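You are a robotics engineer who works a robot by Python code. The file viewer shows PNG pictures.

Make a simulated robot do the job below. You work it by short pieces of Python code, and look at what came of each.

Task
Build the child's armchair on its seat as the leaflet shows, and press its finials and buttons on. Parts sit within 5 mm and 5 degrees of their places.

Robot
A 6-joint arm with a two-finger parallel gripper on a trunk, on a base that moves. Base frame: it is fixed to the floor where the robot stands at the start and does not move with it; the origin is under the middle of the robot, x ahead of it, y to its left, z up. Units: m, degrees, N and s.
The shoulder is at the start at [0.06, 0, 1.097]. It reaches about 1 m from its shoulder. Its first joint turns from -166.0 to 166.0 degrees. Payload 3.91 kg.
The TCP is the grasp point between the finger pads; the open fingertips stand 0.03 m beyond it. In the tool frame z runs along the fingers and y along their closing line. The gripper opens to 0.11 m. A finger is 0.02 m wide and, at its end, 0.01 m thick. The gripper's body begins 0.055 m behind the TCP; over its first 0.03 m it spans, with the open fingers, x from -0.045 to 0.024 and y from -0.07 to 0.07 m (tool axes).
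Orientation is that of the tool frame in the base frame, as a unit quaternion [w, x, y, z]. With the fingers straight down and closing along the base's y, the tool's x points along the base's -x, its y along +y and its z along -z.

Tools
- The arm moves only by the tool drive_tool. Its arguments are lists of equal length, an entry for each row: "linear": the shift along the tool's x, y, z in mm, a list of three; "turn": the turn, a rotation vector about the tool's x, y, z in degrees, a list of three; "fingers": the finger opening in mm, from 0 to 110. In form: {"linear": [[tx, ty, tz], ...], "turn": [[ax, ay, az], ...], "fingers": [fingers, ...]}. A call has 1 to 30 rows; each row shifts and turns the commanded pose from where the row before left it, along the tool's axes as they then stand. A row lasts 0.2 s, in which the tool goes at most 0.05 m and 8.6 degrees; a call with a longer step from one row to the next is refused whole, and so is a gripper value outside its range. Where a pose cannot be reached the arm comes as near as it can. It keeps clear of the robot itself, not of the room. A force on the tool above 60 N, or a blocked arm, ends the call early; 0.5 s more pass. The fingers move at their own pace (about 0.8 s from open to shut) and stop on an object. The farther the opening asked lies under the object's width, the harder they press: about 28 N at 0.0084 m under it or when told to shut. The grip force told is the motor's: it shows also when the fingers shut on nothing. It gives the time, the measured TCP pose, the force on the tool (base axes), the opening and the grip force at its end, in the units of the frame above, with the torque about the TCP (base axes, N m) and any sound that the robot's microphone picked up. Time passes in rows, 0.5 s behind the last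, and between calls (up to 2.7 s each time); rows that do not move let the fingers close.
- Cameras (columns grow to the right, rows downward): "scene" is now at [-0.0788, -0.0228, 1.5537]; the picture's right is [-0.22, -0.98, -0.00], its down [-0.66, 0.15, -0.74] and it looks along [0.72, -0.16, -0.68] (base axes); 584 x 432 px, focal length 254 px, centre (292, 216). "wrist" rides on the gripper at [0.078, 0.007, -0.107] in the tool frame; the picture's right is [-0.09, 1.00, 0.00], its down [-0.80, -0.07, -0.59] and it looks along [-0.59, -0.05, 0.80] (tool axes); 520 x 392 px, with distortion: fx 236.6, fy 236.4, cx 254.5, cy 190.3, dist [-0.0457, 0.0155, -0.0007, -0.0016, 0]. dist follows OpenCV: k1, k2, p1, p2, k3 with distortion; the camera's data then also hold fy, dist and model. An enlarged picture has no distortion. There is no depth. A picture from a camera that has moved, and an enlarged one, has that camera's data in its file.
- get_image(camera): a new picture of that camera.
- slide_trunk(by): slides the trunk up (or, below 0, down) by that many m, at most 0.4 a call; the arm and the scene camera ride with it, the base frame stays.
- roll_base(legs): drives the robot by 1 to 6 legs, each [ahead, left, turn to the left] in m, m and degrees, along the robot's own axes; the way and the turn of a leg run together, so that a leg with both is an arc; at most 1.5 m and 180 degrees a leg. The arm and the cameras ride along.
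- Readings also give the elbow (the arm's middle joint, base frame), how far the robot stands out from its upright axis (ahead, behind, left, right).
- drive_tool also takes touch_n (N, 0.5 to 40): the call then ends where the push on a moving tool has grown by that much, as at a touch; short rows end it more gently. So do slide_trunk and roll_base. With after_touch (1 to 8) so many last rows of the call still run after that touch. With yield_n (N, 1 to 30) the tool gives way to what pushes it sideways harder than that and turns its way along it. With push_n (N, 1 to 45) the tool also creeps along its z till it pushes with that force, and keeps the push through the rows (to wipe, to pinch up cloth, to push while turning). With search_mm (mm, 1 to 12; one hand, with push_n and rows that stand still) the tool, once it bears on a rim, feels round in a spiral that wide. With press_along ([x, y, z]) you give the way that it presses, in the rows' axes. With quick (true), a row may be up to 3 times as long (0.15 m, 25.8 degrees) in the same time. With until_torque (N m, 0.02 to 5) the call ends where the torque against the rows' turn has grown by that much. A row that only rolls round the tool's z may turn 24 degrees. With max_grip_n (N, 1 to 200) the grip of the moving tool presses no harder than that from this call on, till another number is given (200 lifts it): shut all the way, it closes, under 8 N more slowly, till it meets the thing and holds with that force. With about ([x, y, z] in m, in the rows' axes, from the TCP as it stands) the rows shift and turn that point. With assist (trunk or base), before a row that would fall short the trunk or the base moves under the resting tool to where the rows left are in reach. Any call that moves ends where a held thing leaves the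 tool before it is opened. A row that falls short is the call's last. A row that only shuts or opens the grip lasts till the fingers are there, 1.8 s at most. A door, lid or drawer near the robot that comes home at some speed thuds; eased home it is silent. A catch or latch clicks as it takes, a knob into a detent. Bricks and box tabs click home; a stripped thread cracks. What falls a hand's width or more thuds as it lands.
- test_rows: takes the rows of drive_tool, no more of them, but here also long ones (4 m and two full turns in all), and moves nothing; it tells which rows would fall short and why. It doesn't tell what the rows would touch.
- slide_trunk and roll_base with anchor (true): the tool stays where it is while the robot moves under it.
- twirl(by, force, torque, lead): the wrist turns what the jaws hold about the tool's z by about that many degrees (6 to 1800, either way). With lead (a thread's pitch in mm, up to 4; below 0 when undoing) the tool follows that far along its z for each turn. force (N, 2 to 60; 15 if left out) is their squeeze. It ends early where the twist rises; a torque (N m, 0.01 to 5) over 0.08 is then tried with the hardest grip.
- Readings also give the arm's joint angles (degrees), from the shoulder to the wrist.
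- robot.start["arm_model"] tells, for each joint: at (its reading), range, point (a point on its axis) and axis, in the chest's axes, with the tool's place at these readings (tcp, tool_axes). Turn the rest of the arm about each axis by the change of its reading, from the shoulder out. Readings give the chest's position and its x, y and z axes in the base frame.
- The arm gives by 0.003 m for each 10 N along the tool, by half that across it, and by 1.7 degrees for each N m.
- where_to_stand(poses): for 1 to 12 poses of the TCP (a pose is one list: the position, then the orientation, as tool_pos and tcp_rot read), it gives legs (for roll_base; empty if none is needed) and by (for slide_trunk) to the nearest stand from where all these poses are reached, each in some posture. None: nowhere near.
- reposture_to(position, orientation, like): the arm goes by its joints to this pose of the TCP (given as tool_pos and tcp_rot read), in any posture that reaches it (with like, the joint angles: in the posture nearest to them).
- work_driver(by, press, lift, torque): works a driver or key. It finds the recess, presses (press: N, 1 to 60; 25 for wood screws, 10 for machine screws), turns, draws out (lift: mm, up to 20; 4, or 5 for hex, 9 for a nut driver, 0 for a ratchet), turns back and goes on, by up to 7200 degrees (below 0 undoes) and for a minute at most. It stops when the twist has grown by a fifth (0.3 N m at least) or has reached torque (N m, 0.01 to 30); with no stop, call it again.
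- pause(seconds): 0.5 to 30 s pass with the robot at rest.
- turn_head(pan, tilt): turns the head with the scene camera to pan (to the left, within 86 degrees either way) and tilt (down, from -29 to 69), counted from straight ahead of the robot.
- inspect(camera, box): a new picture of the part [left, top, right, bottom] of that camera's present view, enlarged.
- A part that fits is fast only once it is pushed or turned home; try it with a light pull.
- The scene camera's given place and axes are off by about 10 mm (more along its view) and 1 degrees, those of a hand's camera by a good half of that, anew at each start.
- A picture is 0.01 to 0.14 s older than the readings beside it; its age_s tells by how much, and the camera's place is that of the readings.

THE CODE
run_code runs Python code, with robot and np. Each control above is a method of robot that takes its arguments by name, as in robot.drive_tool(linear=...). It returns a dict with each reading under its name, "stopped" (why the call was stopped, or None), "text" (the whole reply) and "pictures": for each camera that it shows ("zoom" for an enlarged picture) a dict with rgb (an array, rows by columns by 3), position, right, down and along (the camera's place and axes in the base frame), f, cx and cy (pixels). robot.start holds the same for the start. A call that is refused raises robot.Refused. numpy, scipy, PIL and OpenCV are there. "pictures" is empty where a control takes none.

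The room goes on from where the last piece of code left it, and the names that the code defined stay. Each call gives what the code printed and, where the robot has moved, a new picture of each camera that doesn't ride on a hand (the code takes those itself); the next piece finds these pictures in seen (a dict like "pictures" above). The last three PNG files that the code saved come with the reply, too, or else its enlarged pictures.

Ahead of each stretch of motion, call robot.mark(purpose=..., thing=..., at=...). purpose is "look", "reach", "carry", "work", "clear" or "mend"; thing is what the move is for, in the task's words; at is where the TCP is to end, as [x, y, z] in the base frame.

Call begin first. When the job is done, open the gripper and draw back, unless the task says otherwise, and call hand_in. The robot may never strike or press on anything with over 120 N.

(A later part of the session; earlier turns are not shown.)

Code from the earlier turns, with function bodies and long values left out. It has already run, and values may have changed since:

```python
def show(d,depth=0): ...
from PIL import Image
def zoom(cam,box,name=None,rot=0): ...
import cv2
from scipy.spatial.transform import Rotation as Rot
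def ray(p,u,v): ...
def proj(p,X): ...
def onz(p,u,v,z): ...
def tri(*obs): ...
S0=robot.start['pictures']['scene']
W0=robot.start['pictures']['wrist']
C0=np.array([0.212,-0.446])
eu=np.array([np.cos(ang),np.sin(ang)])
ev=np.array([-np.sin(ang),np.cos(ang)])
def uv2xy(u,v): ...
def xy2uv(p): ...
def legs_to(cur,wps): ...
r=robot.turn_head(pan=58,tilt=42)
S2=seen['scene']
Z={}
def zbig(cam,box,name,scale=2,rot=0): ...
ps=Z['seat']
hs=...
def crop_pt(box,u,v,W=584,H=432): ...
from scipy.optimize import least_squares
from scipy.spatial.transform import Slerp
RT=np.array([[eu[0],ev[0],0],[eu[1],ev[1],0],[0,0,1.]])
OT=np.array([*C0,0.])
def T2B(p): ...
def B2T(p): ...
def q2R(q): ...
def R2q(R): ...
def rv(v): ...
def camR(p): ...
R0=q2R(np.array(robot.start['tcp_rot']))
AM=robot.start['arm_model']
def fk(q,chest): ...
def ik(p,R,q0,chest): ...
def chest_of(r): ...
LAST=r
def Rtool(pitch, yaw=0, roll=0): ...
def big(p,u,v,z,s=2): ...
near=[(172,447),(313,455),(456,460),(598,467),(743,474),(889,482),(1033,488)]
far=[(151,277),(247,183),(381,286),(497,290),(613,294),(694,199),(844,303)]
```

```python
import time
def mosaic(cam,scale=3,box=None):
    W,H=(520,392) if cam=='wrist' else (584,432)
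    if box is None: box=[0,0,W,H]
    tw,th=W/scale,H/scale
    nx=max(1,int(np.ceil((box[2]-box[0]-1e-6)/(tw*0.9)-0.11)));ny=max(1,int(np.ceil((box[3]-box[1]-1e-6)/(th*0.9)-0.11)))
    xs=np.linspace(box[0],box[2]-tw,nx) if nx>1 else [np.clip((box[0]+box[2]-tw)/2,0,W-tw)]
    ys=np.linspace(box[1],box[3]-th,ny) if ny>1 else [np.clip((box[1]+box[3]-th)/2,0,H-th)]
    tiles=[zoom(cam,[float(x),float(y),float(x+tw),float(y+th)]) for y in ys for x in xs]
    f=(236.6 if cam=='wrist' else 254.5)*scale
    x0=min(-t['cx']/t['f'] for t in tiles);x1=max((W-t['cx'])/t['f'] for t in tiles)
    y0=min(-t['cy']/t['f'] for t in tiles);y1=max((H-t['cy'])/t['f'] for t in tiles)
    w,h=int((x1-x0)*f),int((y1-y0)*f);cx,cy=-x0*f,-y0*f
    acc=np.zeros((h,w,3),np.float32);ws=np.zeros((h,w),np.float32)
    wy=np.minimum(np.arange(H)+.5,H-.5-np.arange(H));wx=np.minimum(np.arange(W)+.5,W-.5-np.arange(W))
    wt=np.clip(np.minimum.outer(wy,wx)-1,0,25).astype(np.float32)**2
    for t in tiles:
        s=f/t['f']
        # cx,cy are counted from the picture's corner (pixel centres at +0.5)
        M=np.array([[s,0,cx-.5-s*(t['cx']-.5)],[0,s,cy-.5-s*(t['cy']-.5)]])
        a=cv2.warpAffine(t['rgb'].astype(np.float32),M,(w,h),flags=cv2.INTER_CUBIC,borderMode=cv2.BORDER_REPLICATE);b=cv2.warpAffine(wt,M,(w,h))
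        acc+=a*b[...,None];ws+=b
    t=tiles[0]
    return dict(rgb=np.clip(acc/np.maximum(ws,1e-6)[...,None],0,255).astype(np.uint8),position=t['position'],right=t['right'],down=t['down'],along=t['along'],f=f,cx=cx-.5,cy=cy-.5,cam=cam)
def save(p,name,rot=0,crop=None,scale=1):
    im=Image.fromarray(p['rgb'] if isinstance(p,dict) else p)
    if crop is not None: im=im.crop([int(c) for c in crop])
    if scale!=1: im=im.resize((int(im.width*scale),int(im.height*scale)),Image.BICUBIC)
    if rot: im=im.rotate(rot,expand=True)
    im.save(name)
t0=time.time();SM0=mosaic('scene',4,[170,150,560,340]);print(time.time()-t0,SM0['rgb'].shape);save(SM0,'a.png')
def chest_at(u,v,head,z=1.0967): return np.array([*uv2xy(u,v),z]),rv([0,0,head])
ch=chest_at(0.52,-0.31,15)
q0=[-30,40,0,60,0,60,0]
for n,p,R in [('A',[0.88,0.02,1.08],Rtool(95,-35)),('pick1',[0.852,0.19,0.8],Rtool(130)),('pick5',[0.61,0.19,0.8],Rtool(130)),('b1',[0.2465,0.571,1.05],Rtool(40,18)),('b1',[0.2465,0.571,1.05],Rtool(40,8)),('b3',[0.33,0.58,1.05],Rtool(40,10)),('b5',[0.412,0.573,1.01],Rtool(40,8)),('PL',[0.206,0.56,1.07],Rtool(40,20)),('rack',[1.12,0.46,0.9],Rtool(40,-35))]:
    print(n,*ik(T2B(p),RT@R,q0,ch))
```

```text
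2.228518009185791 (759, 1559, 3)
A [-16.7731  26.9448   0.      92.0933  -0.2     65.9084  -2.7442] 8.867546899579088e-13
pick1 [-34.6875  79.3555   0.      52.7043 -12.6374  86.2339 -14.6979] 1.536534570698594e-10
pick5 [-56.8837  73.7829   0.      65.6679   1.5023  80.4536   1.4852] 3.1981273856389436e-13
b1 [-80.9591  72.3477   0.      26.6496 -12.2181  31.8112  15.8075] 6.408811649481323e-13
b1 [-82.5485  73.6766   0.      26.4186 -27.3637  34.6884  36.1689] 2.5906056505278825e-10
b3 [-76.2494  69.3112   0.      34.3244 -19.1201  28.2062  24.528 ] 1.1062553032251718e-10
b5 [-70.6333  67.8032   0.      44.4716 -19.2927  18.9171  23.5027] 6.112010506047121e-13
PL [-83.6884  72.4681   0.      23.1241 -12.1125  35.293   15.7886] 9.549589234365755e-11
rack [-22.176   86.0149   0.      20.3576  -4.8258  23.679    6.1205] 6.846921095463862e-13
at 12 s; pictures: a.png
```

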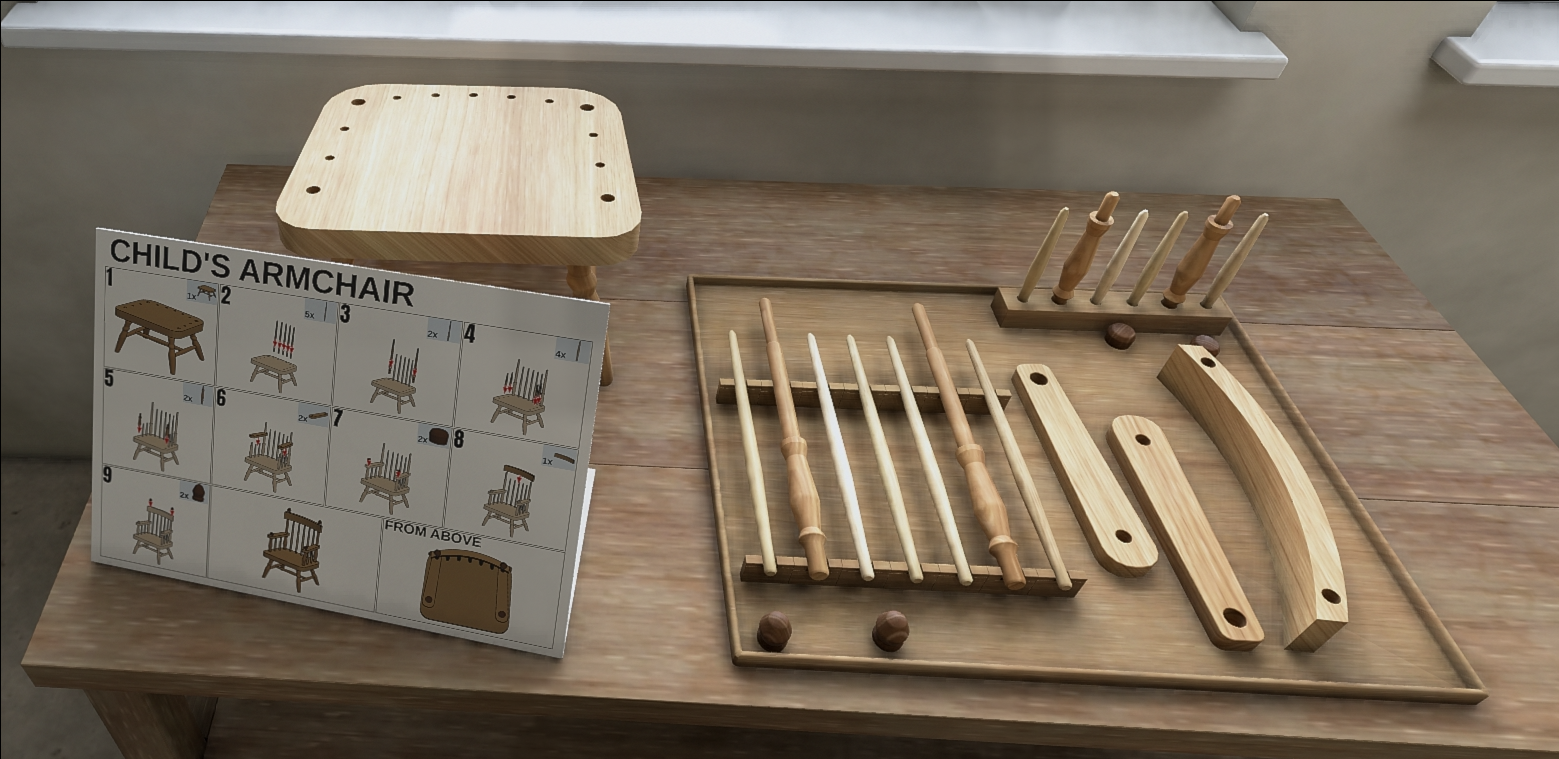

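```python
SM0seat=mosaic('scene',6,[236,165,334,215])
LOG=[]
def note(r):
    global LAST
    LAST=r; LOG.append({k:v for k,v in r.items() if k not in('pictures',)}); return r
MOUNT=[]
def wristpose():
    p=robot.get_image(camera='wrist')['pictures']['wrist']; return p
def cur():
    return B2T(LAST['tool_pos']), RT.T@q2R(np.array(LAST['tcp_rot'])/np.linalg.norm(LAST['tcp_rot']))
def plan(wps,start=None,f0=None,smooth=0.5):
    # wps: (pos,R,fingers,speed m/s); table frame
    p,R=start if start is not None else cur()
    f=FING if f0 is None else f0
    ts=[0];P=[np.array(p)];Q=[R];F=[f]
    for w in wps:
        p1=np.array(w[0],float);R1=w[1] if w[1] is not None else Q[-1];f1=w[2] if len(w)>2 and w[2] is not None else F[-1];v=w[3] if len(w)>3 else 0.22
        a=np.degrees(Rot.from_matrix(Q[-1].T@R1).magnitude())
        ts.append(ts[-1]+max(np.linalg.norm(p1-P[-1])/v,a/40,0.05));P.append(p1);Q.append(R1);F.append(f1)
    ts=np.array(ts);T=ts[-1]+smooth;N=max(1,int(np.ceil(T/0.2-1e-6)));sl=Slerp(ts,Rot.from_matrix(np.array(Q)));P=np.array(P)
    out=[]
    for k in range(1,N+1):
        tt=np.clip(T*k/N-np.linspace(0,smooth,21),0,ts[-1])
        out.append((np.array([np.interp(tt,ts,P[:,i]).mean() for i in range(3)]),sl(tt).mean().as_matrix(),float(np.interp(T*k/N,ts,F))))
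    return (np.array(p),R),out
def torows(st,out):
    p,R=st;L=[];Tn=[];F=[]
    for p1,R1,f in out:
        L.append([float(x) for x in R.T@(p1-p)*1000]);Tn.append([float(x) for x in np.degrees(Rot.from_matrix(R.T@R1).as_rotvec())]);F.append(round(f,1));p,R=p1,R1
    return dict(linear=L,turn=Tn,fingers=F)
def check(wps,**kw):
    st,out=plan(wps,**kw);q=LAST['joint angles'];ch=chest_of(LAST);Qs=[];E=[]
    for p,R,f in out:
        q,e=ik(T2B(p),RT@R,q,ch);Qs.append(q);E.append(e)
    Qs=np.array(Qs);print('rows',len(out),'err',round(max(E),2),'\n min',Qs.min(0).round(),'\n max',Qs.max(0).round(),'\n step',np.abs(np.diff(np.r_[[LAST['joint angles']],Qs],axis=0)).max(0).round(),'\n end',Qs[-1].round())
def brief(r):
    p,R=cur();z=R[:,2]
    print('t',r['clock'],'T',p,'pitch %.1f yaw %.1f'%(np.degrees(np.arctan2(-z[2],np.cross([0,0,1],-R[:,1])@z*-1)),np.degrees(np.arctan2(-R[1,1],-R[0,1]))),'F',(np.array(r['ft_force'])@RT).round(1),'M',(np.array(r['wrist_torque'])@RT).round(2),'w',r['width'],r['finger_force'],'STOP:' if r['stopped'] else '',r['stopped'] or '')
    known=('clock','tool_pos','tcp_rot','ft_force','wrist_torque','width','finger_force','joint angles','elbow','trunk travel','robot x','stands out','chest','head pan')
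    for l in r['text'].split('\n'):
        if not l.startswith(known): print('   >',l)
FING=110
def go(wps,smooth=0.5,start=None,hold=0,**kw):
    global FING
    st,out=plan(wps,smooth=smooth,start=start);out=out+[out[-1]]*hold;rows=torows(st,out);n=len(out)
    for i in range(0,n,30):
        r=note(robot.drive_tool(**{k:v[i:i+30] for k,v in rows.items()},**kw));FING=rows['fingers'][min(i+30,n)-1]
        if r['stopped']: break
    brief(r);return r
def mark(purpose,thing,pT): robot.mark(purpose=purpose,thing=thing,at=[float(x) for x in T2B(pT)])
VIEWS={}
def snap(name,cam='wrist',scale=3,box=None):
    p=mosaic(cam,scale,box);p['tool']=cur();p['width']=LAST['width'];p['name']=name;VIEWS[name]=p;return p
L=legs_to(LAST['robot x, y, heading'],[(*uv2xy(0.52,-0.31),15)])
robot.mark(purpose='reach',thing='the first long back spindle',at=[float(x) for x in T2B([0.852,0.2,0.81])])
r=note(robot.roll_base(legs=L));brief(r);print(xy2uv(r['robot x, y, heading']))
wps=[([0.93,-0.33,1.17],Rtool(91,-50),90),([0.90,0.03,1.08],Rtool(95,-30),60)]
check(wps)
r=go(wps)
p=snap('A');save(p,'a.png',rot=180)
```

```text
t 13.7 T [ 0.8109 -0.6518  1.2023] pitch 90.2 yaw -54.4 F [-0.  -0.8  0.4] M [-0.05  0.01  0.02] w 0.1104 0.1  
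[ 0.5208 -0.3103]
rows 19 err 0.0 
 min [-16.   9.   0.  81.  -1.  67. -84.] 
 max [ 83.  29.   0. 100.   0.  80.  -8.] 
 step [7. 3. 0. 4. 0. 1. 6.] 
 end [-16.  29.   0.  88.  -1.  67.  -8.]
t 18.8 T [0.9018 0.0306 1.077 ] pitch 84.9 yaw -30.1 F [-1.   0.8  0. ] M [-0.02 -0.02  0.  ] w 0.0603 0.1  
   > joints allow a turn about the tool's z of: [180.0, -160.0]
at 19 s; pictures: scene, a.png
```

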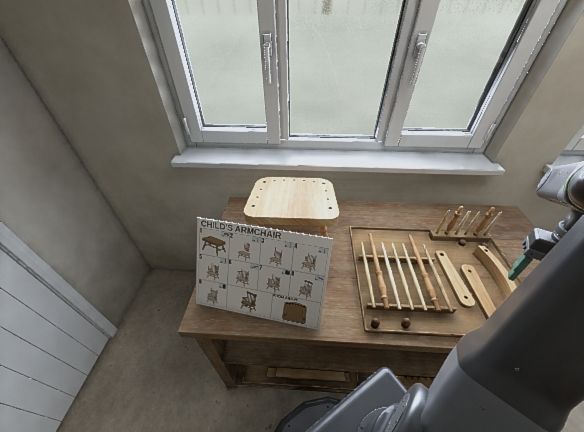

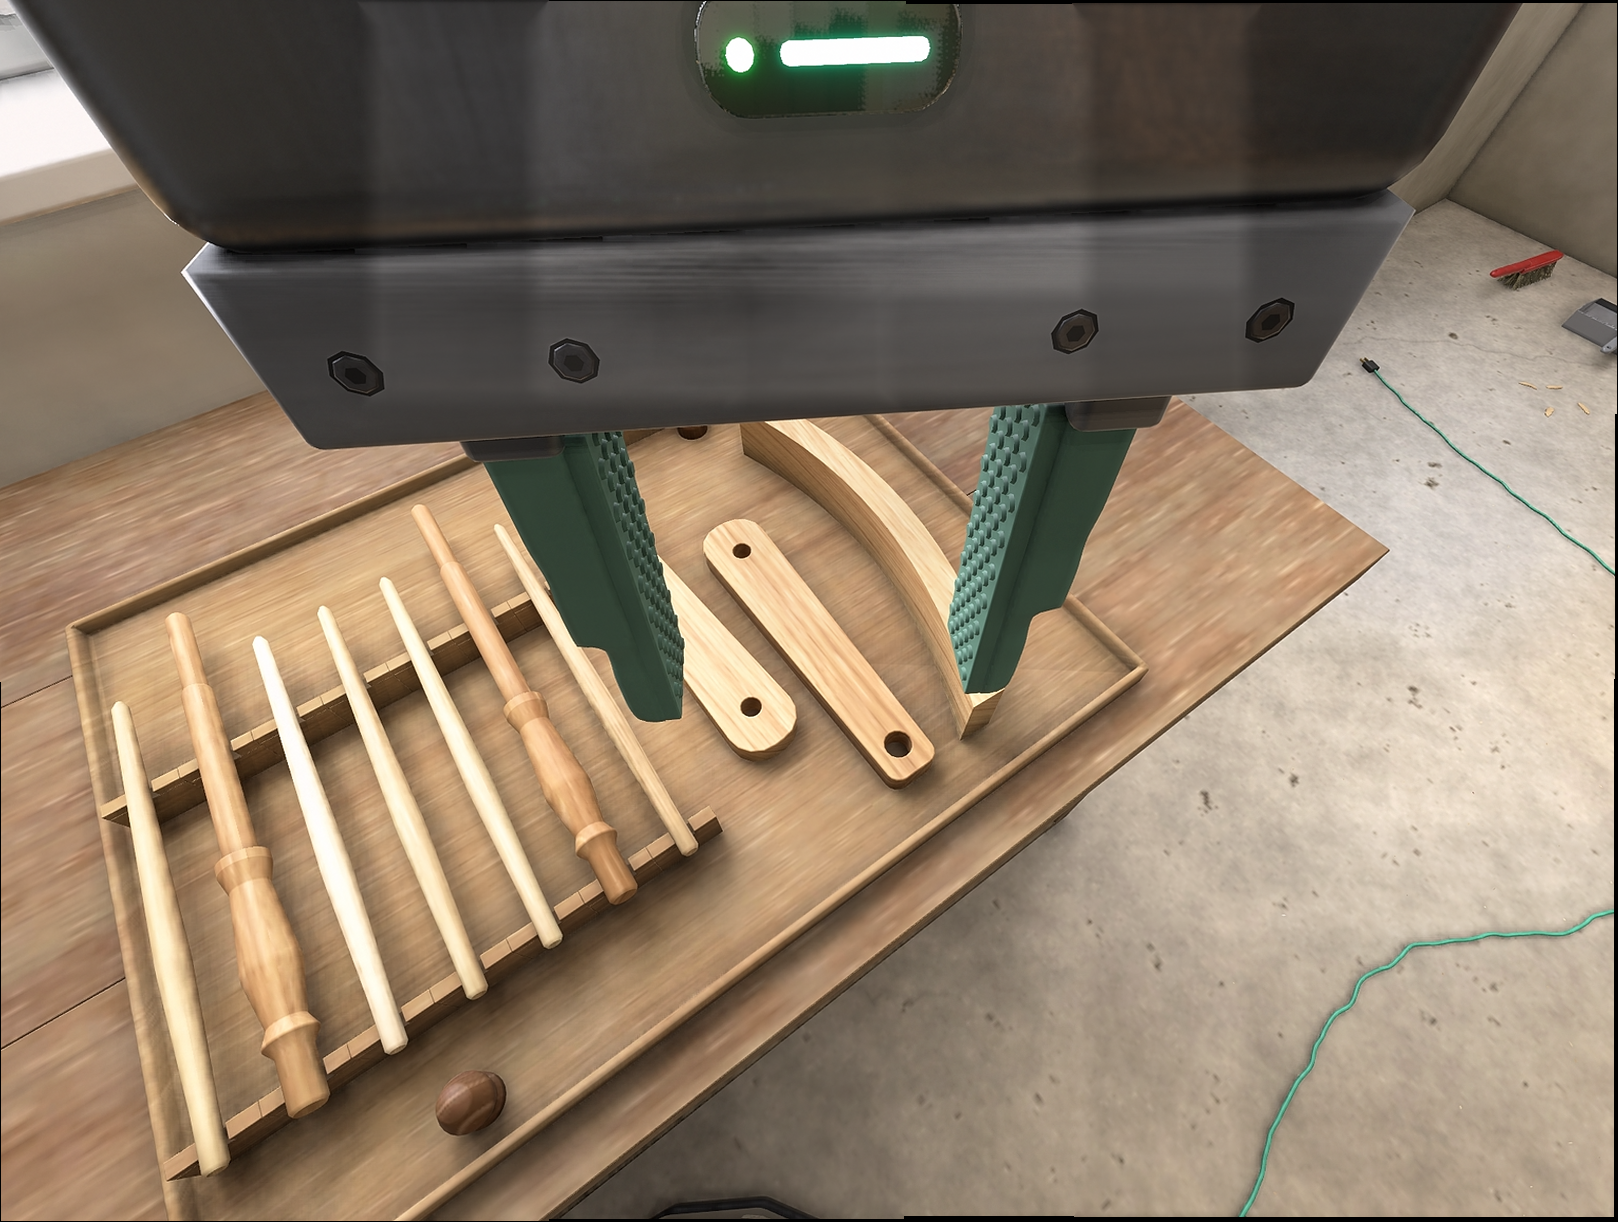

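```python
def flip(p):
    q=dict(p);h,w=p['rgb'].shape[:2];q['rgb']=np.ascontiguousarray(p['rgb'][::-1,::-1]);q['right']=-np.array(p['right']);q['down']=-np.array(p['down']);q['cx']=w-1-p['cx'];q['cy']=h-1-p['cy'];return q
VIEWS['A']=flip(VIEWS['A'])
def snap(name,cam='wrist',scale=3,box=None):
    p=mosaic(cam,scale,box)
    if cam=='wrist': p=flip(p)
    p['tool']=cur();p['width']=LAST['width'];p['name']=name;VIEWS[name]=p;return p
def brief(r):
    p,R=cur();z=R[:,2];fw=np.cross([0,0,1],-R[:,1])
    print('t',r['clock'],'T',p,'pitch %.1f yaw %.1f roll %.1f'%(np.degrees(np.arctan2(-z[2],fw@z)),np.degrees(np.arctan2(-R[1,1],-R[0,1])),np.degrees(np.arcsin(R[2,1]))),'F',(np.array(r['ft_force'])@RT).round(1),'M',(np.array(r['wrist_torque'])@RT).round(2),'w',r['width'],r['finger_force'],'STOP:' if r['stopped'] else '',r['stopped'] or '')
    known=('clock','tool_pos','tcp_rot','ft_force','wrist_torque','width','finger_force','joint angles','elbow','trunk travel','robot x','stands out','chest','head pan','joints allow')
    for l in r['text'].split('\n'):
        if not l.startswith(known): print('   >',l)
SM0['cam']='scene';VIEWS['S0']=SM0;VIEWS['S0seat']=SM0seat
snap('S1','scene',4,[170,150,560,340]);snap('S1seat','scene',6,[240,172,340,225])
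A=VIEWS['A']
nA=[(215,1168),(309,1105),(396,1046),(477,992),(553,942),(623,895),(688,848)]
fA=[(119,702),(175,613),(259,636),(322,606),(384,577),(418,506),(498,524)]
for a,b,c,d in zip(near,far,nA,fA):
    X,e=tri((Z['near'],a[0]/2,a[1]/2),(A,*c));Y,e2=tri((Z['far'],b[0]/2,b[1]/2),(A,*d));print(B2T(X),e,B2T(Y),e2)
X,e=tri((SM0,689,277),(A,72,628));print('rim',B2T(X),e)
X,e=tri((SM0,742,579),(A,172,1178));print('rack foot',B2T(X),e)
wps=[([0.865,0.17,0.965],Rtool(113,-12),40)]
check(wps);r=go(wps)
p=snap('B');save(p,'a.png')
```

```text
[0.6115 0.102  0.7958] [0.0057, 0.0057] [0.61   0.3851 0.7929] [0.006, 0.006]
[0.6515 0.1024 0.795 ] [0.0057, 0.0057] [0.6506 0.4363 0.7928] [0.0058, 0.0058]
[0.6918 0.103  0.7952] [0.0059, 0.0059] [0.6914 0.3872 0.7916] [0.0059, 0.0059]
[0.7319 0.1033 0.7949] [0.0061, 0.0061] [0.7318 0.387  0.7923] [0.0059, 0.0059]
[0.7722 0.1031 0.7956] [0.0063, 0.0063] [0.773  0.3887 0.7909] [0.006, 0.006]
[0.8122 0.1027 0.7969] [0.0061, 0.0061] [0.8136 0.44   0.7903] [0.0062, 0.0062]
[0.8524 0.1041 0.7965] [0.0056, 0.0056] [0.8553 0.3924 0.7876] [0.0061, 0.0061]
rim [0.578  0.4897 0.7702] [0.0061, 0.0061]
rack foot [0.5894 0.1083 0.7825] [0.0006, 0.0006]
rows 7 err 0.0 
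 min [-30.  31.   0.  67.  -5.  67. -11.] 
 max [-16.  55.   0.  88.  -1.  80.  -9.] 
 step [3. 6. 0. 5. 1. 3. 1.] 
 end [-30.  55.   0.  67.  -5.  80. -11.]
t 21.2 T [0.8624 0.1679 0.9642] pitch 113.3 yaw -11.9 roll -0.2 F [-0.3 -0.7  0.1] M [ 0.02 -0.02 -0.01] w 0.0402 0.0
at 21 s; pictures: scene, a.png
```

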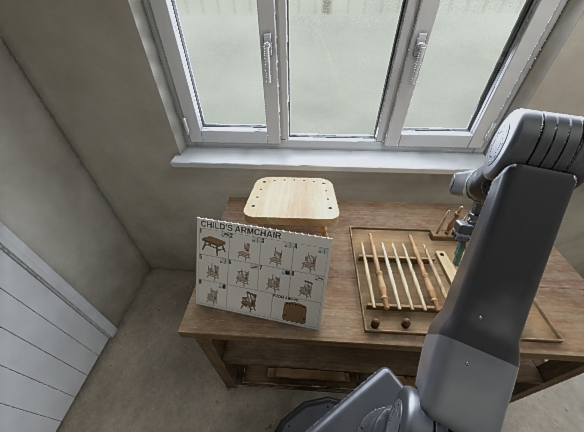

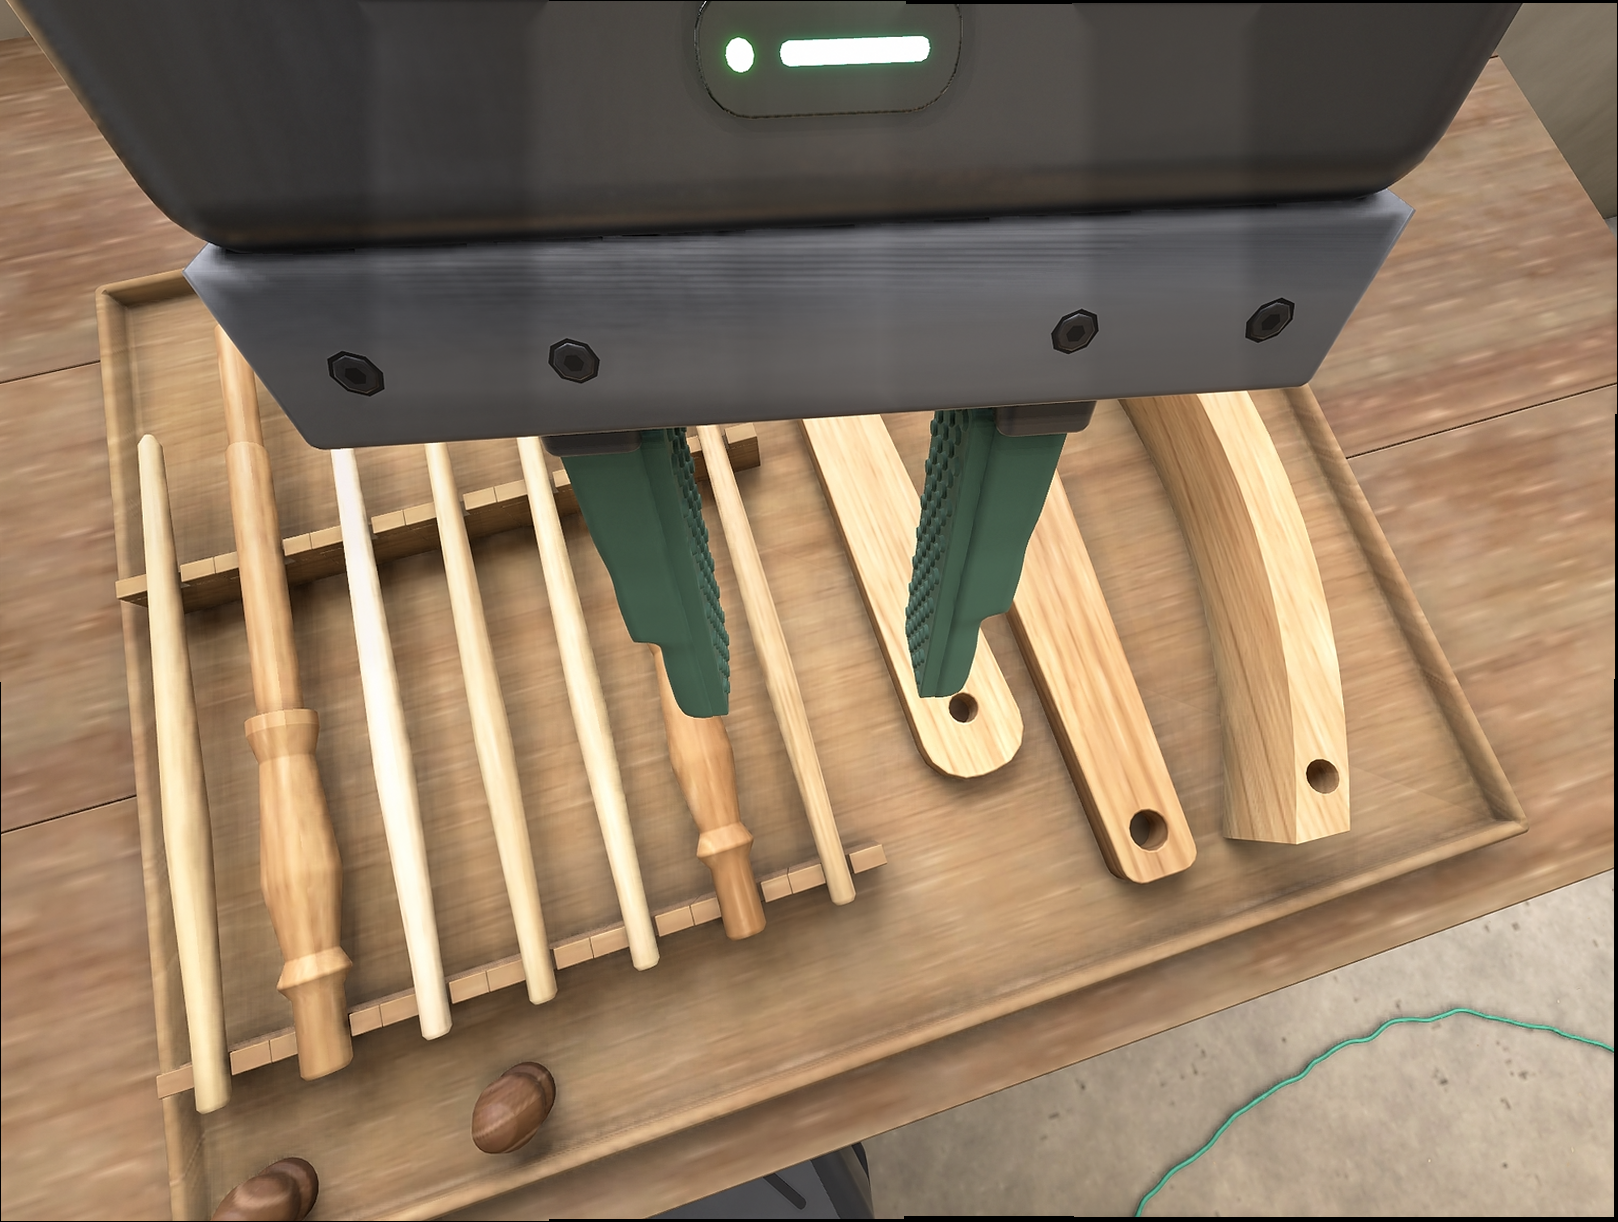

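```python
B=VIEWS['B']
for n,a,b in [('arm1 front',(750,706),(963,707)),('arm2 back',(898,744),(1148,830)),('sp1 tip',(119,702),(148,435)),('rack corner',(163,1163),(156,1077)),('rack corner2',(722,820),(887,863)),('sp5 end',(689,852),(845,903))]:
    X,e=tri((A,*a),(B,*b));print(n,B2T(X),e)
wps=[([0.853,0.212,0.868],Rtool(130,0),28)]
check(wps);r=go(wps)
p=snap('C');save(p,'a.png')
```

```text
arm1 front [0.9294 0.1601 0.7771] [0.0013, 0.0013]
arm2 back [0.9913 0.0861 0.775 ] [0.0016, 0.0016]
sp1 tip [0.613  0.3755 0.795 ] [0.0009, 0.0009]
rack corner [0.5923 0.1135 0.7911] [0.0008, 0.0008]
rack corner2 [0.8767 0.1065 0.78  ] [0.0019, 0.0019]
sp5 end [0.8536 0.098  0.7918] [0.0006, 0.0006]
rows 6 err 0.0 
 min [-35.  56.   0.  50. -12.  81. -16.] 
 max [-30.  74.   0.  67.  -6.  93. -11.] 
 step [1. 5. 0. 5. 2. 4. 2.] 
 end [-35.  74.   0.  50. -12.  93. -16.]
t 22.8 T [0.8529 0.214  0.8684] pitch 130.0 yaw 0.1 roll -0.1 F [ 0.1 -0.6 -0.4] M [-0.02  0.02  0.  ] w 0.0282 0.1
at 23 s; pictures: scene, a.png
```

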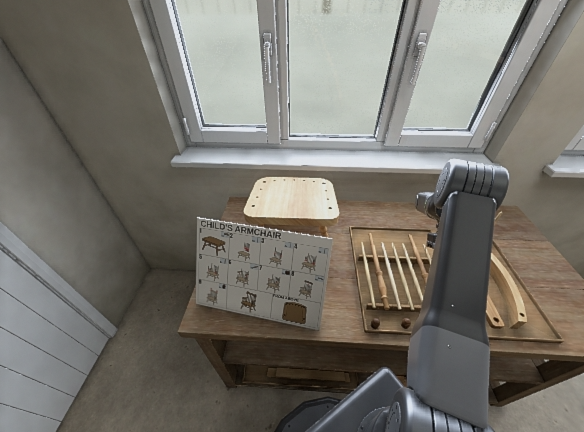

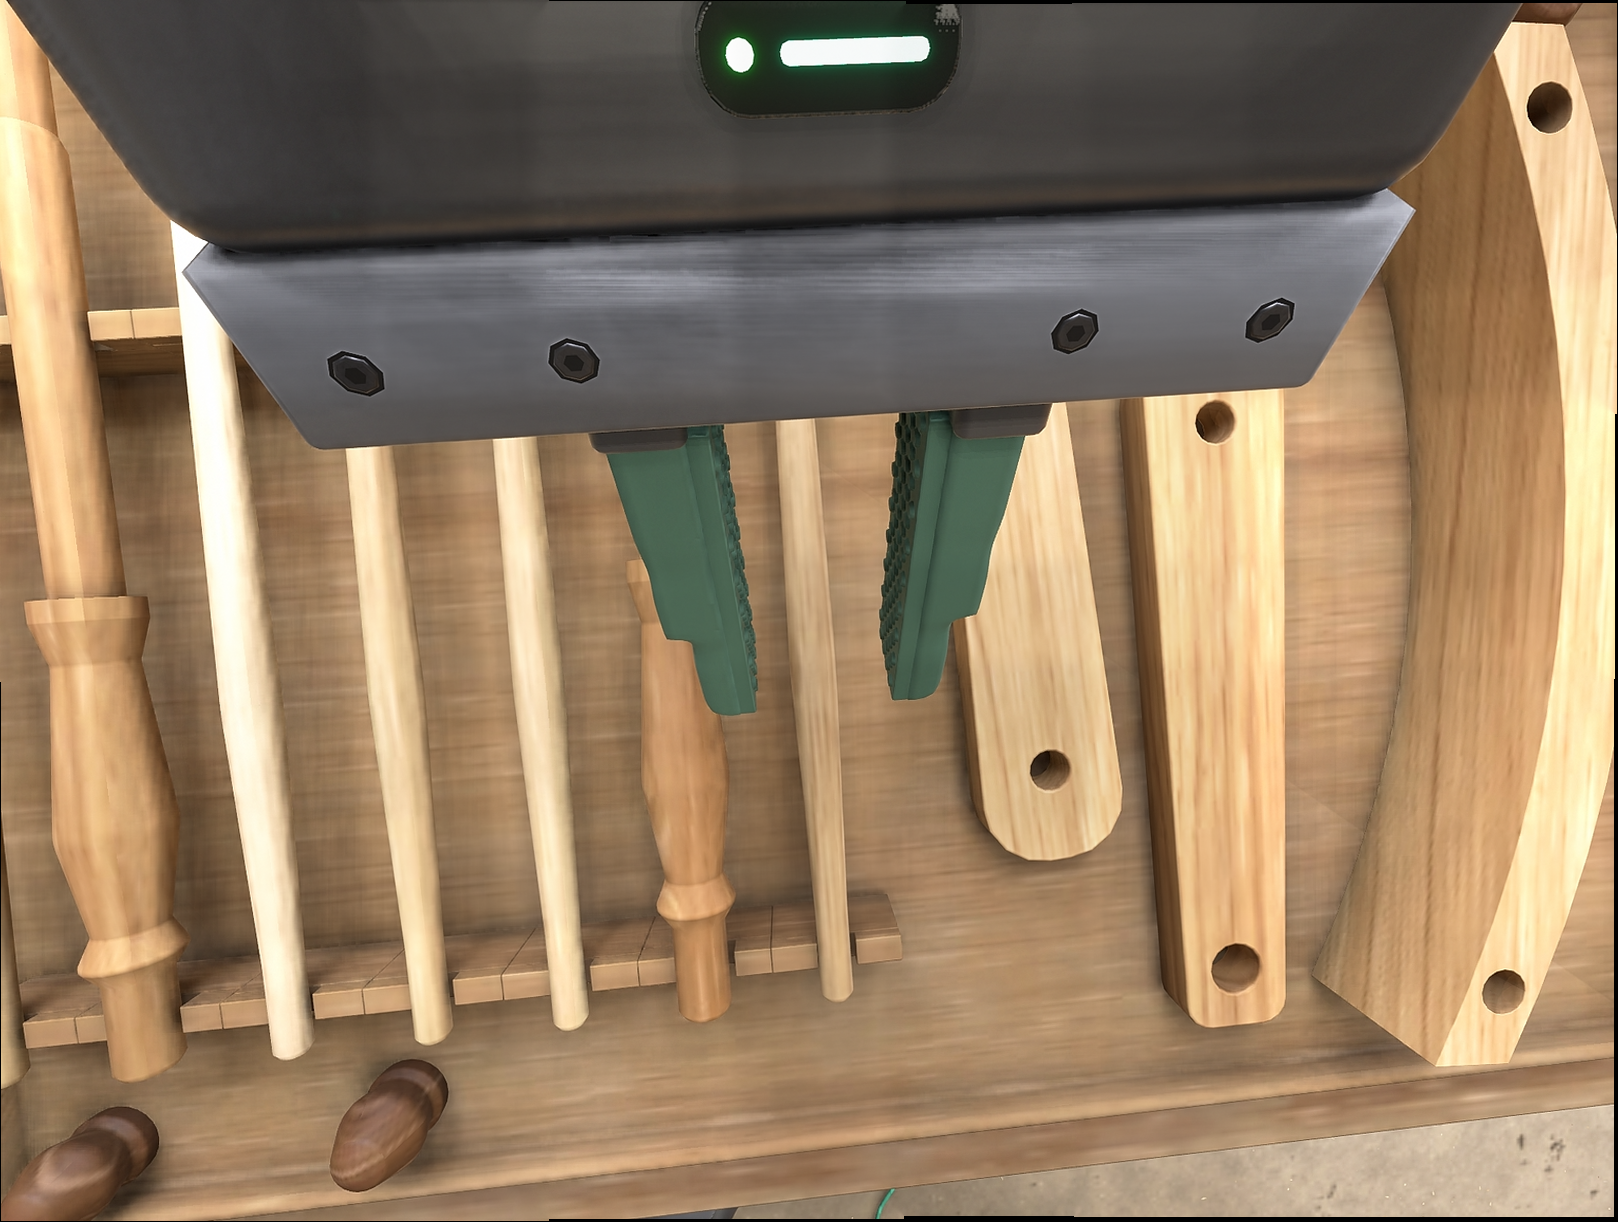

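```python
CORR={'wrist':np.zeros(6),'scene':np.zeros(6)}
def pose_of(p,corr=None,extra=None):
    # camera pose in the table frame, with the mount's correction (mm, deg in camera axes)
    c=np.array(CORR[p['cam']] if corr is None else corr,float)
    if extra is None: extra=p.get('extra',np.zeros(6))
    c=c+extra
    if '_R' not in p: p['_R']=RT.T@camR(p)
    R=p['_R'];return B2T(p['position'])+R@c[:3]/1000,R@rv(c[3:])
def P(p,X,**k):
    o,R=pose_of(p,**k);c=(np.asarray(X,float)-o)@R
    return np.stack([c[...,0]/c[...,2]*p['f']+p['cx'],c[...,1]/c[...,2]*p['f']+p['cy']],-1)
def RAY(p,uv,**k):
    o,R=pose_of(p,**k);uv=np.asarray(uv,float);d=np.stack([(uv[...,0]-p['cx'])/p['f'],(uv[...,1]-p['cy'])/p['f'],np.ones(uv.shape[:-1])],-1)@R.T
    return o,d/np.linalg.norm(d,axis=-1,keepdims=True)
def ONZ(p,uv,z,**k):
    o,d=RAY(p,uv,**k);return o+d*((z-o[2])/d[...,2:3])
def TRI(*obs):
    A=np.zeros((3,3));b=np.zeros(3);R=[]
    for p,uv in obs:
        o,d=RAY(p,uv);M=np.eye(3)-np.outer(d,d);w=1 if p['cam']=='wrist' else 0.1;A+=w*M;b+=w*M@o;R.append((o,M))
    X=np.linalg.solve(A,b);return X,[round(float(np.linalg.norm(M@(X-o)))*1000,2) for o,M in R]
def handmask(p):
    h,w=p['rgb'].shape[:2];m=np.ones((h,w),np.uint8)
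    if p['cam']=='wrist' and w>1500 and abs(p['f']-709.8)<1:
        cv2.fillPoly(m,[np.array([(-10,0),(170,280),(305,460),(1320,395),(1430,210),(1535,0)])],0)
        g=p['rgb'].astype(int);gr=((g[...,1]>g[...,0]+8)).astype(np.uint8);m[cv2.dilate(gr,np.ones((25,25)))>0]=0
    m[:8]=0;m[-8:]=0;m[:,:8]=0;m[:,-8:]=0
    return m
def ortho(p,box,z,res=0.0005,mask=False):
    us=np.arange(box[0],box[1],res);vs=np.arange(box[3],box[2],-res);U,V=np.meshgrid(us,vs)
    uv=P(p,np.stack([U,V,np.full_like(U,z)],-1)).astype(np.float32)
    im=cv2.remap(p['rgb'],uv[...,0],uv[...,1],cv2.INTER_CUBIC)
    if mask: return im,cv2.remap(handmask(p),uv[...,0],uv[...,1],cv2.INTER_NEAREST),uv
    return im
C=VIEWS['C']
box=[0.56,1.16,0.0,0.5]
ims=[ortho(VIEWS[k],box,0.758,0.0008) for k in ['A','B','C','S1']]
save(np.vstack([np.hstack(ims[:2]),np.hstack(ims[2:])]),'a.png')
```

```text
at 23 s; pictures: a.png
```

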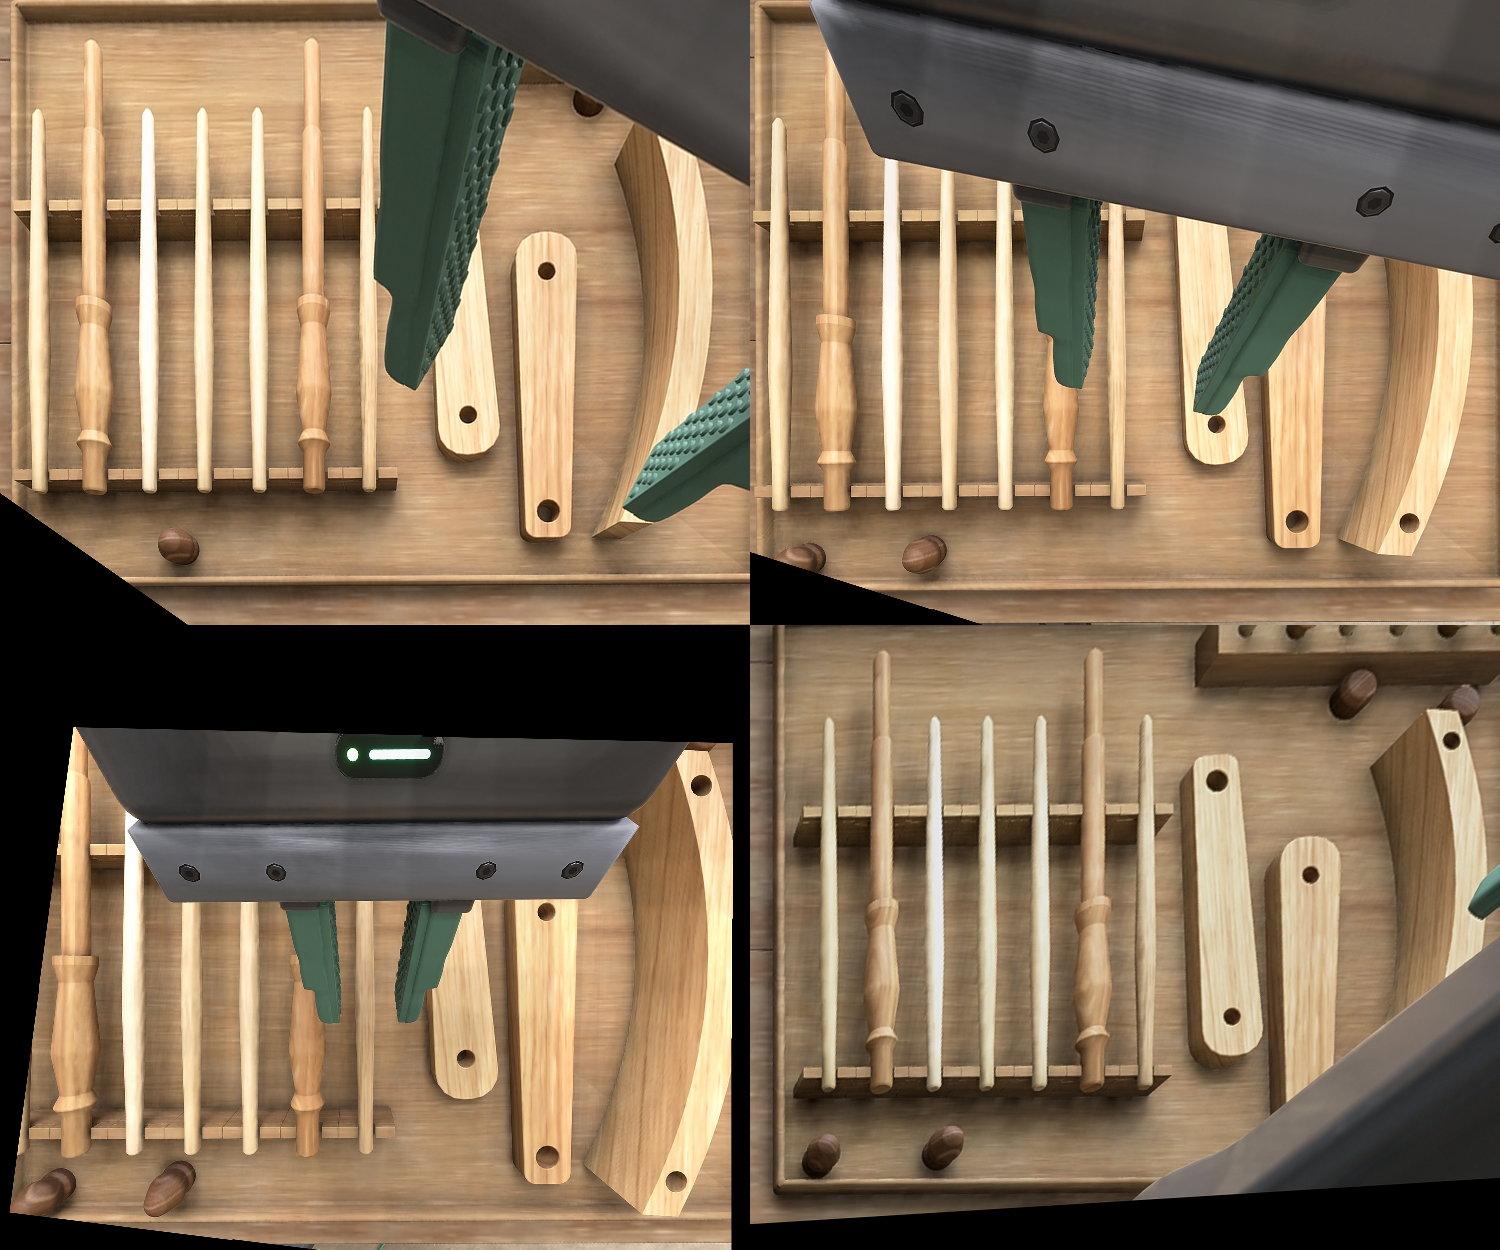

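```python
def hp(im,s1=1.0,s2=6):
    g=np.log(cv2.cvtColor(im,cv2.COLOR_RGB2GRAY).astype(np.float32)+10)
    return cv2.GaussianBlur(g,(0,0),s1)-cv2.GaussianBlur(g,(0,0),s2)
def match(pa,pb,box,z,res=0.0006,half=18,srch=25,step=14,thr=0.75,maxstd=0.06):
    ia,ma,ua=ortho(pa,box,z,res,True);ib,mb,ub=ortho(pb,box,z,res,True);ga,gb=hp(ia),hp(ib);out=[];h,w=ga.shape;m=half+srch
    for y in range(m,h-m,step):
        for x in range(m,w-m,step):
            if not ma[y-half-4:y+half+5,x-half-4:x+half+5].all(): continue
            t=ga[y-half:y+half+1,x-half:x+half+1]
            if t.std()>maxstd or np.abs(t).max()>4*maxstd: continue
            c=cv2.matchTemplate(gb[y-m:y+m+1,x-m:x+m+1],t,cv2.TM_CCOEFF_NORMED);j,i=np.unravel_index(c.argmax(),c.shape)
            if c[j,i]<thr or min(i,j)<2 or max(i,j)>2*srch-2: continue
            Y,X=y+j-srch,x+i-srch
            if not mb[Y-half-4:Y+half+5,X-half-4:X+half+5].all(): continue
            Hh=np.array([[c[j,i+1]+c[j,i-1]-2*c[j,i],(c[j+1,i+1]+c[j-1,i-1]-c[j+1,i-1]-c[j-1,i+1])/4],[0,c[j+1,i]+c[j-1,i]-2*c[j,i]]]);Hh[1,0]=Hh[0,1]
            if np.linalg.eigvalsh(-Hh)[0]<0.02: continue
            d=-np.linalg.solve(Hh,[(c[j,i+1]-c[j,i-1])/2,(c[j+1,i]-c[j-1,i])/2])
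            if np.abs(d).max()>1: continue
            out.append((ua[y,x].astype(float),np.array([cv2.getRectSubPix(np.ascontiguousarray(ub[Y-2:Y+3,X-2:X+3,k]),(1,1),(float(2+d[0]),float(2+d[1])))[0,0] for k in (0,1)],float)))
    return out
for k in ['S0','S0seat']: VIEWS[k]['name']=k
PAIRS={}
for a,b in [('A','B'),('B','C'),('A','C'),('A','S0'),('B','S0'),('C','S0')]:
    m=match(VIEWS[a],VIEWS[b],[0.4,1.42,-0.01,0.7],0.757,thr=0.7 if b!='S0' else 0.62)
    PAIRS[(a,b,'t')]=m
    Z_=np.array([TRI((VIEWS[a],x),(VIEWS[b],y))[0] for x,y in m]);print(a,b,len(m),np.percentile(Z_[:,2],[10,30,50,70,90]) if len(m) else '')
m=match(A,B,[0.8,2.2,-0.9,0.3],0.0,res=0.002,thr=0.7,maxstd=0.2);PAIRS[('A','B','f')]=m;print(len(m))
im=B['rgb'].copy()
for key in [('A','B','t'),('A','B','f')]:
    for x,y in PAIRS[key]: cv2.circle(im,(int(y[0]),int(y[1])),3,(255,0,0),-1)
for x,y in PAIRS[('B','C','t')]: cv2.circle(im,(int(x[0]),int(x[1])),3,(0,0,255),-1)
save(im,'a.png',scale=0.7)
```

```text
A B 196 [0.7555 0.7569 0.7593 0.7617 0.7674]
B C 141 [0.7575 0.7583 0.7595 0.7648 0.7735]
A C 101 [0.7564 0.7575 0.7591 0.7614 0.7655]
A S0 29 [0.7372 0.7438 0.7573 0.7651 0.773 ]
B S0 65 [0.7418 0.7476 0.7567 0.7685 0.7741]
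C S0 19 [0.7485 0.7514 0.7552 0.7615 0.7634]
54
at 23 s; pictures: a.png
```

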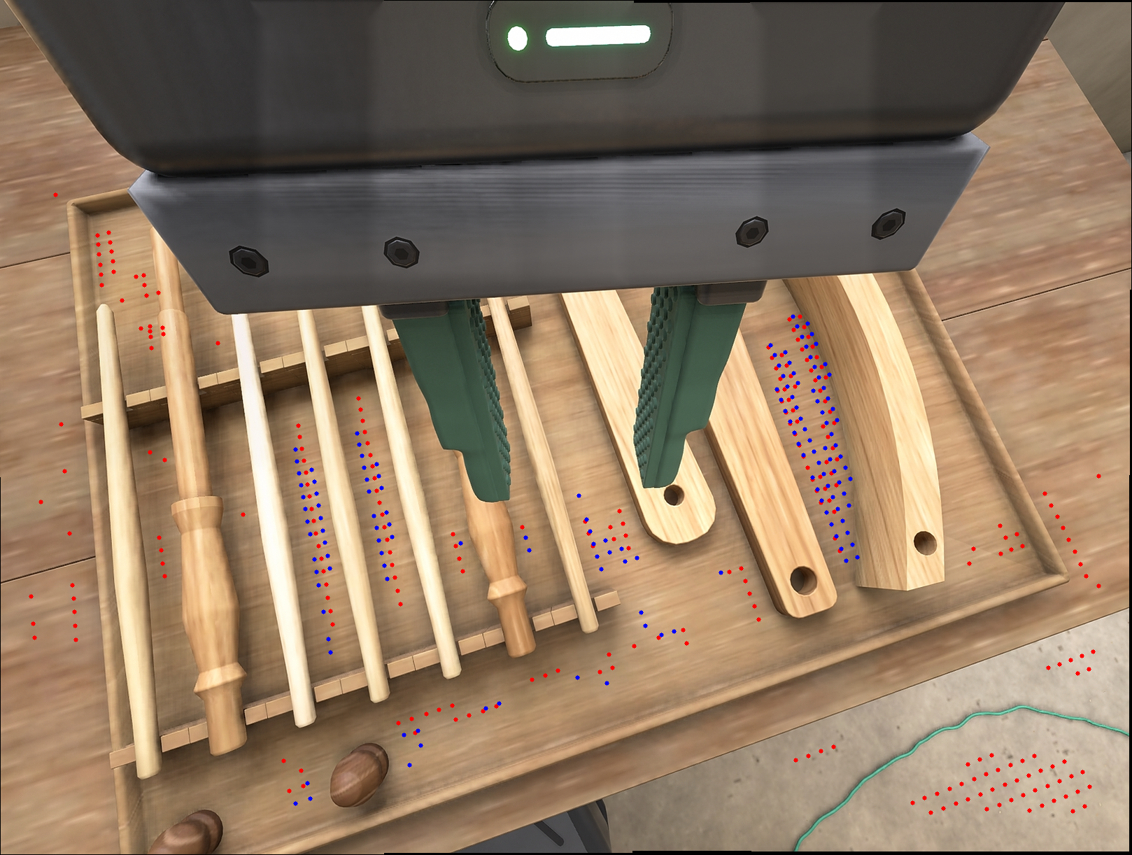

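```python
from scipy.ndimage import map_coordinates, gaussian_filter1d
def rim(p,c,r,span=0.4,show=False):
    # circle rim (dark inside) on the level plane through c; gives centre, radius, rms (mm)
    g=np.log(cv2.cvtColor(p['rgb'],cv2.COLOR_RGB2GRAY).astype(np.float32)+30);c=np.array(c,float)
    th=np.linspace(0,2*np.pi,72,endpoint=False);D=np.stack([np.cos(th),np.sin(th),0*th],1)
    for it in range(3):
        rr=r*np.linspace(1-span,1+span,61);X=c+D[:,None]*rr[None,:,None];uv=P(p,X)
        I=map_coordinates(g,[uv[...,1],uv[...,0]],order=3,mode='nearest');I=np.exp(I);G=gaussian_filter1d(I,1.5,axis=1,order=1);k=G.argmax(1).clip(1,59);i=np.arange(72)
        den=G[i,k-1]+G[i,k+1]-2*G[i,k];kk=k+np.clip((G[i,k-1]-G[i,k+1])/2/np.where(den<0,den,-1),-1,1)
        E=c+D*np.interp(kk,np.arange(61),rr)[:,None];w=np.clip(G[i,k]/np.percentile(G[i,k],70),0,1)
        s=least_squares(lambda x:w*(np.linalg.norm(E[:,:2]-x[:2],axis=1)-x[2])*1000,[c[0],c[1],r],loss='cauchy',f_scale=0.15,x_scale=1e-3)
        c[:2]=s.x[:2];r=s.x[2];span=max(span*0.6,0.2)
    return c,r,float(np.median(np.abs(s.fun)))
def tool2cam(p):
    t,R=p['tool'];o,Rc=pose_of(p,corr=np.zeros(6),extra=np.zeros(6));return R.T@(o-t),R.T@Rc
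for k in 'ABC':
    t,R=tool2cam(VIEWS[k]);print(t,np.degrees(Rot.from_matrix(R).as_rotvec()))
TRACKS={}
holes={'a1f':(0.777,.0062,{'A':(750,706),'B':(963,707),'C':(1050,770),'S0':(1124,537)}),
 'a2b':(0.777,.008,{'A':(898,744),'B':(1148,830),'C':(1235,968),'S0':(1234,617)}),
 'a2f':(0.777,.0062,{'A':(741,550),'C':(1215,421),'S0':(1143,440)}),
 'crn':(0.805,.0062,{'B':(1322,776),'C':(1503,991),'S0':(1331,596)}),
 'crf':(0.805,.0062,{'C':(1549,107),'S0':(1208,362)})}
for n,(z,r0,obs) in holes.items():
    TRACKS[n]={}
    for k,uv in obs.items():
        p=VIEWS[k];c,r1,e=rim(p,ONZ(p,uv,z),r0);TRACKS[n][k]=P(p,c);print(n,k,c,round(r1*2000,2),round(e,3))
ims=[]
for k,pts in dict(A=[(681,717),(969,694)],B=[(727,715),(920,697)],C=[(754,712),(893,699)]).items():
    ims.append(np.vstack([cv2.resize(VIEWS[k]['rgb'][y-40:y+20,x-40:x+40],None,fx=6,fy=6,interpolation=cv2.INTER_CUBIC) for x,y in pts]))
save(np.hstack(ims),'a.png')
```

```text
[ 0.0785  0.009  -0.1063] [ 29.3683 -26.8106 -81.9588]
[ 0.0769  0.0081 -0.1076] [ 29.4276 -27.1718 -81.8606]
[ 0.0771  0.0078 -0.1069] [ 29.449  -27.0122 -81.6398]
a1f A [0.9308 0.1601 0.777 ] 13.63 0.042
a1f B [0.9281 0.1598 0.777 ] 13.39 0.033
a1f C [0.9255 0.1589 0.777 ] 13.19 0.028
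a1f S0 [0.9312 0.1759 0.777 ] 13.5 0.068
a2b A [0.9922 0.0866 0.777 ] 17.48 0.051
a2b B [0.9889 0.0864 0.777 ] 17.14 0.047
a2b C [0.9855 0.0862 0.777 ] 16.94 0.057
a2b S0 [0.9916 0.1022 0.777 ] 17.31 0.118
a2f A [0.9909 0.27   0.777 ] 13.6 0.046
a2f C [0.9848 0.267  0.777 ] 13.15 0.043
a2f S0 [0.9926 0.2867 0.777 ] 13.35 0.068
crn B [1.0537 0.0903 0.805 ] 13.8 0.032
crn C [1.051  0.0877 0.805 ] 13.71 0.034
crn S0 [1.0572 0.1094 0.805 ] 13.5 0.081
crf C [1.0672 0.343  0.805 ] 13.73 0.035
crf S0 [1.0764 0.3666 0.805 ] 13.41 0.088
at 23 s; pictures: a.png
```

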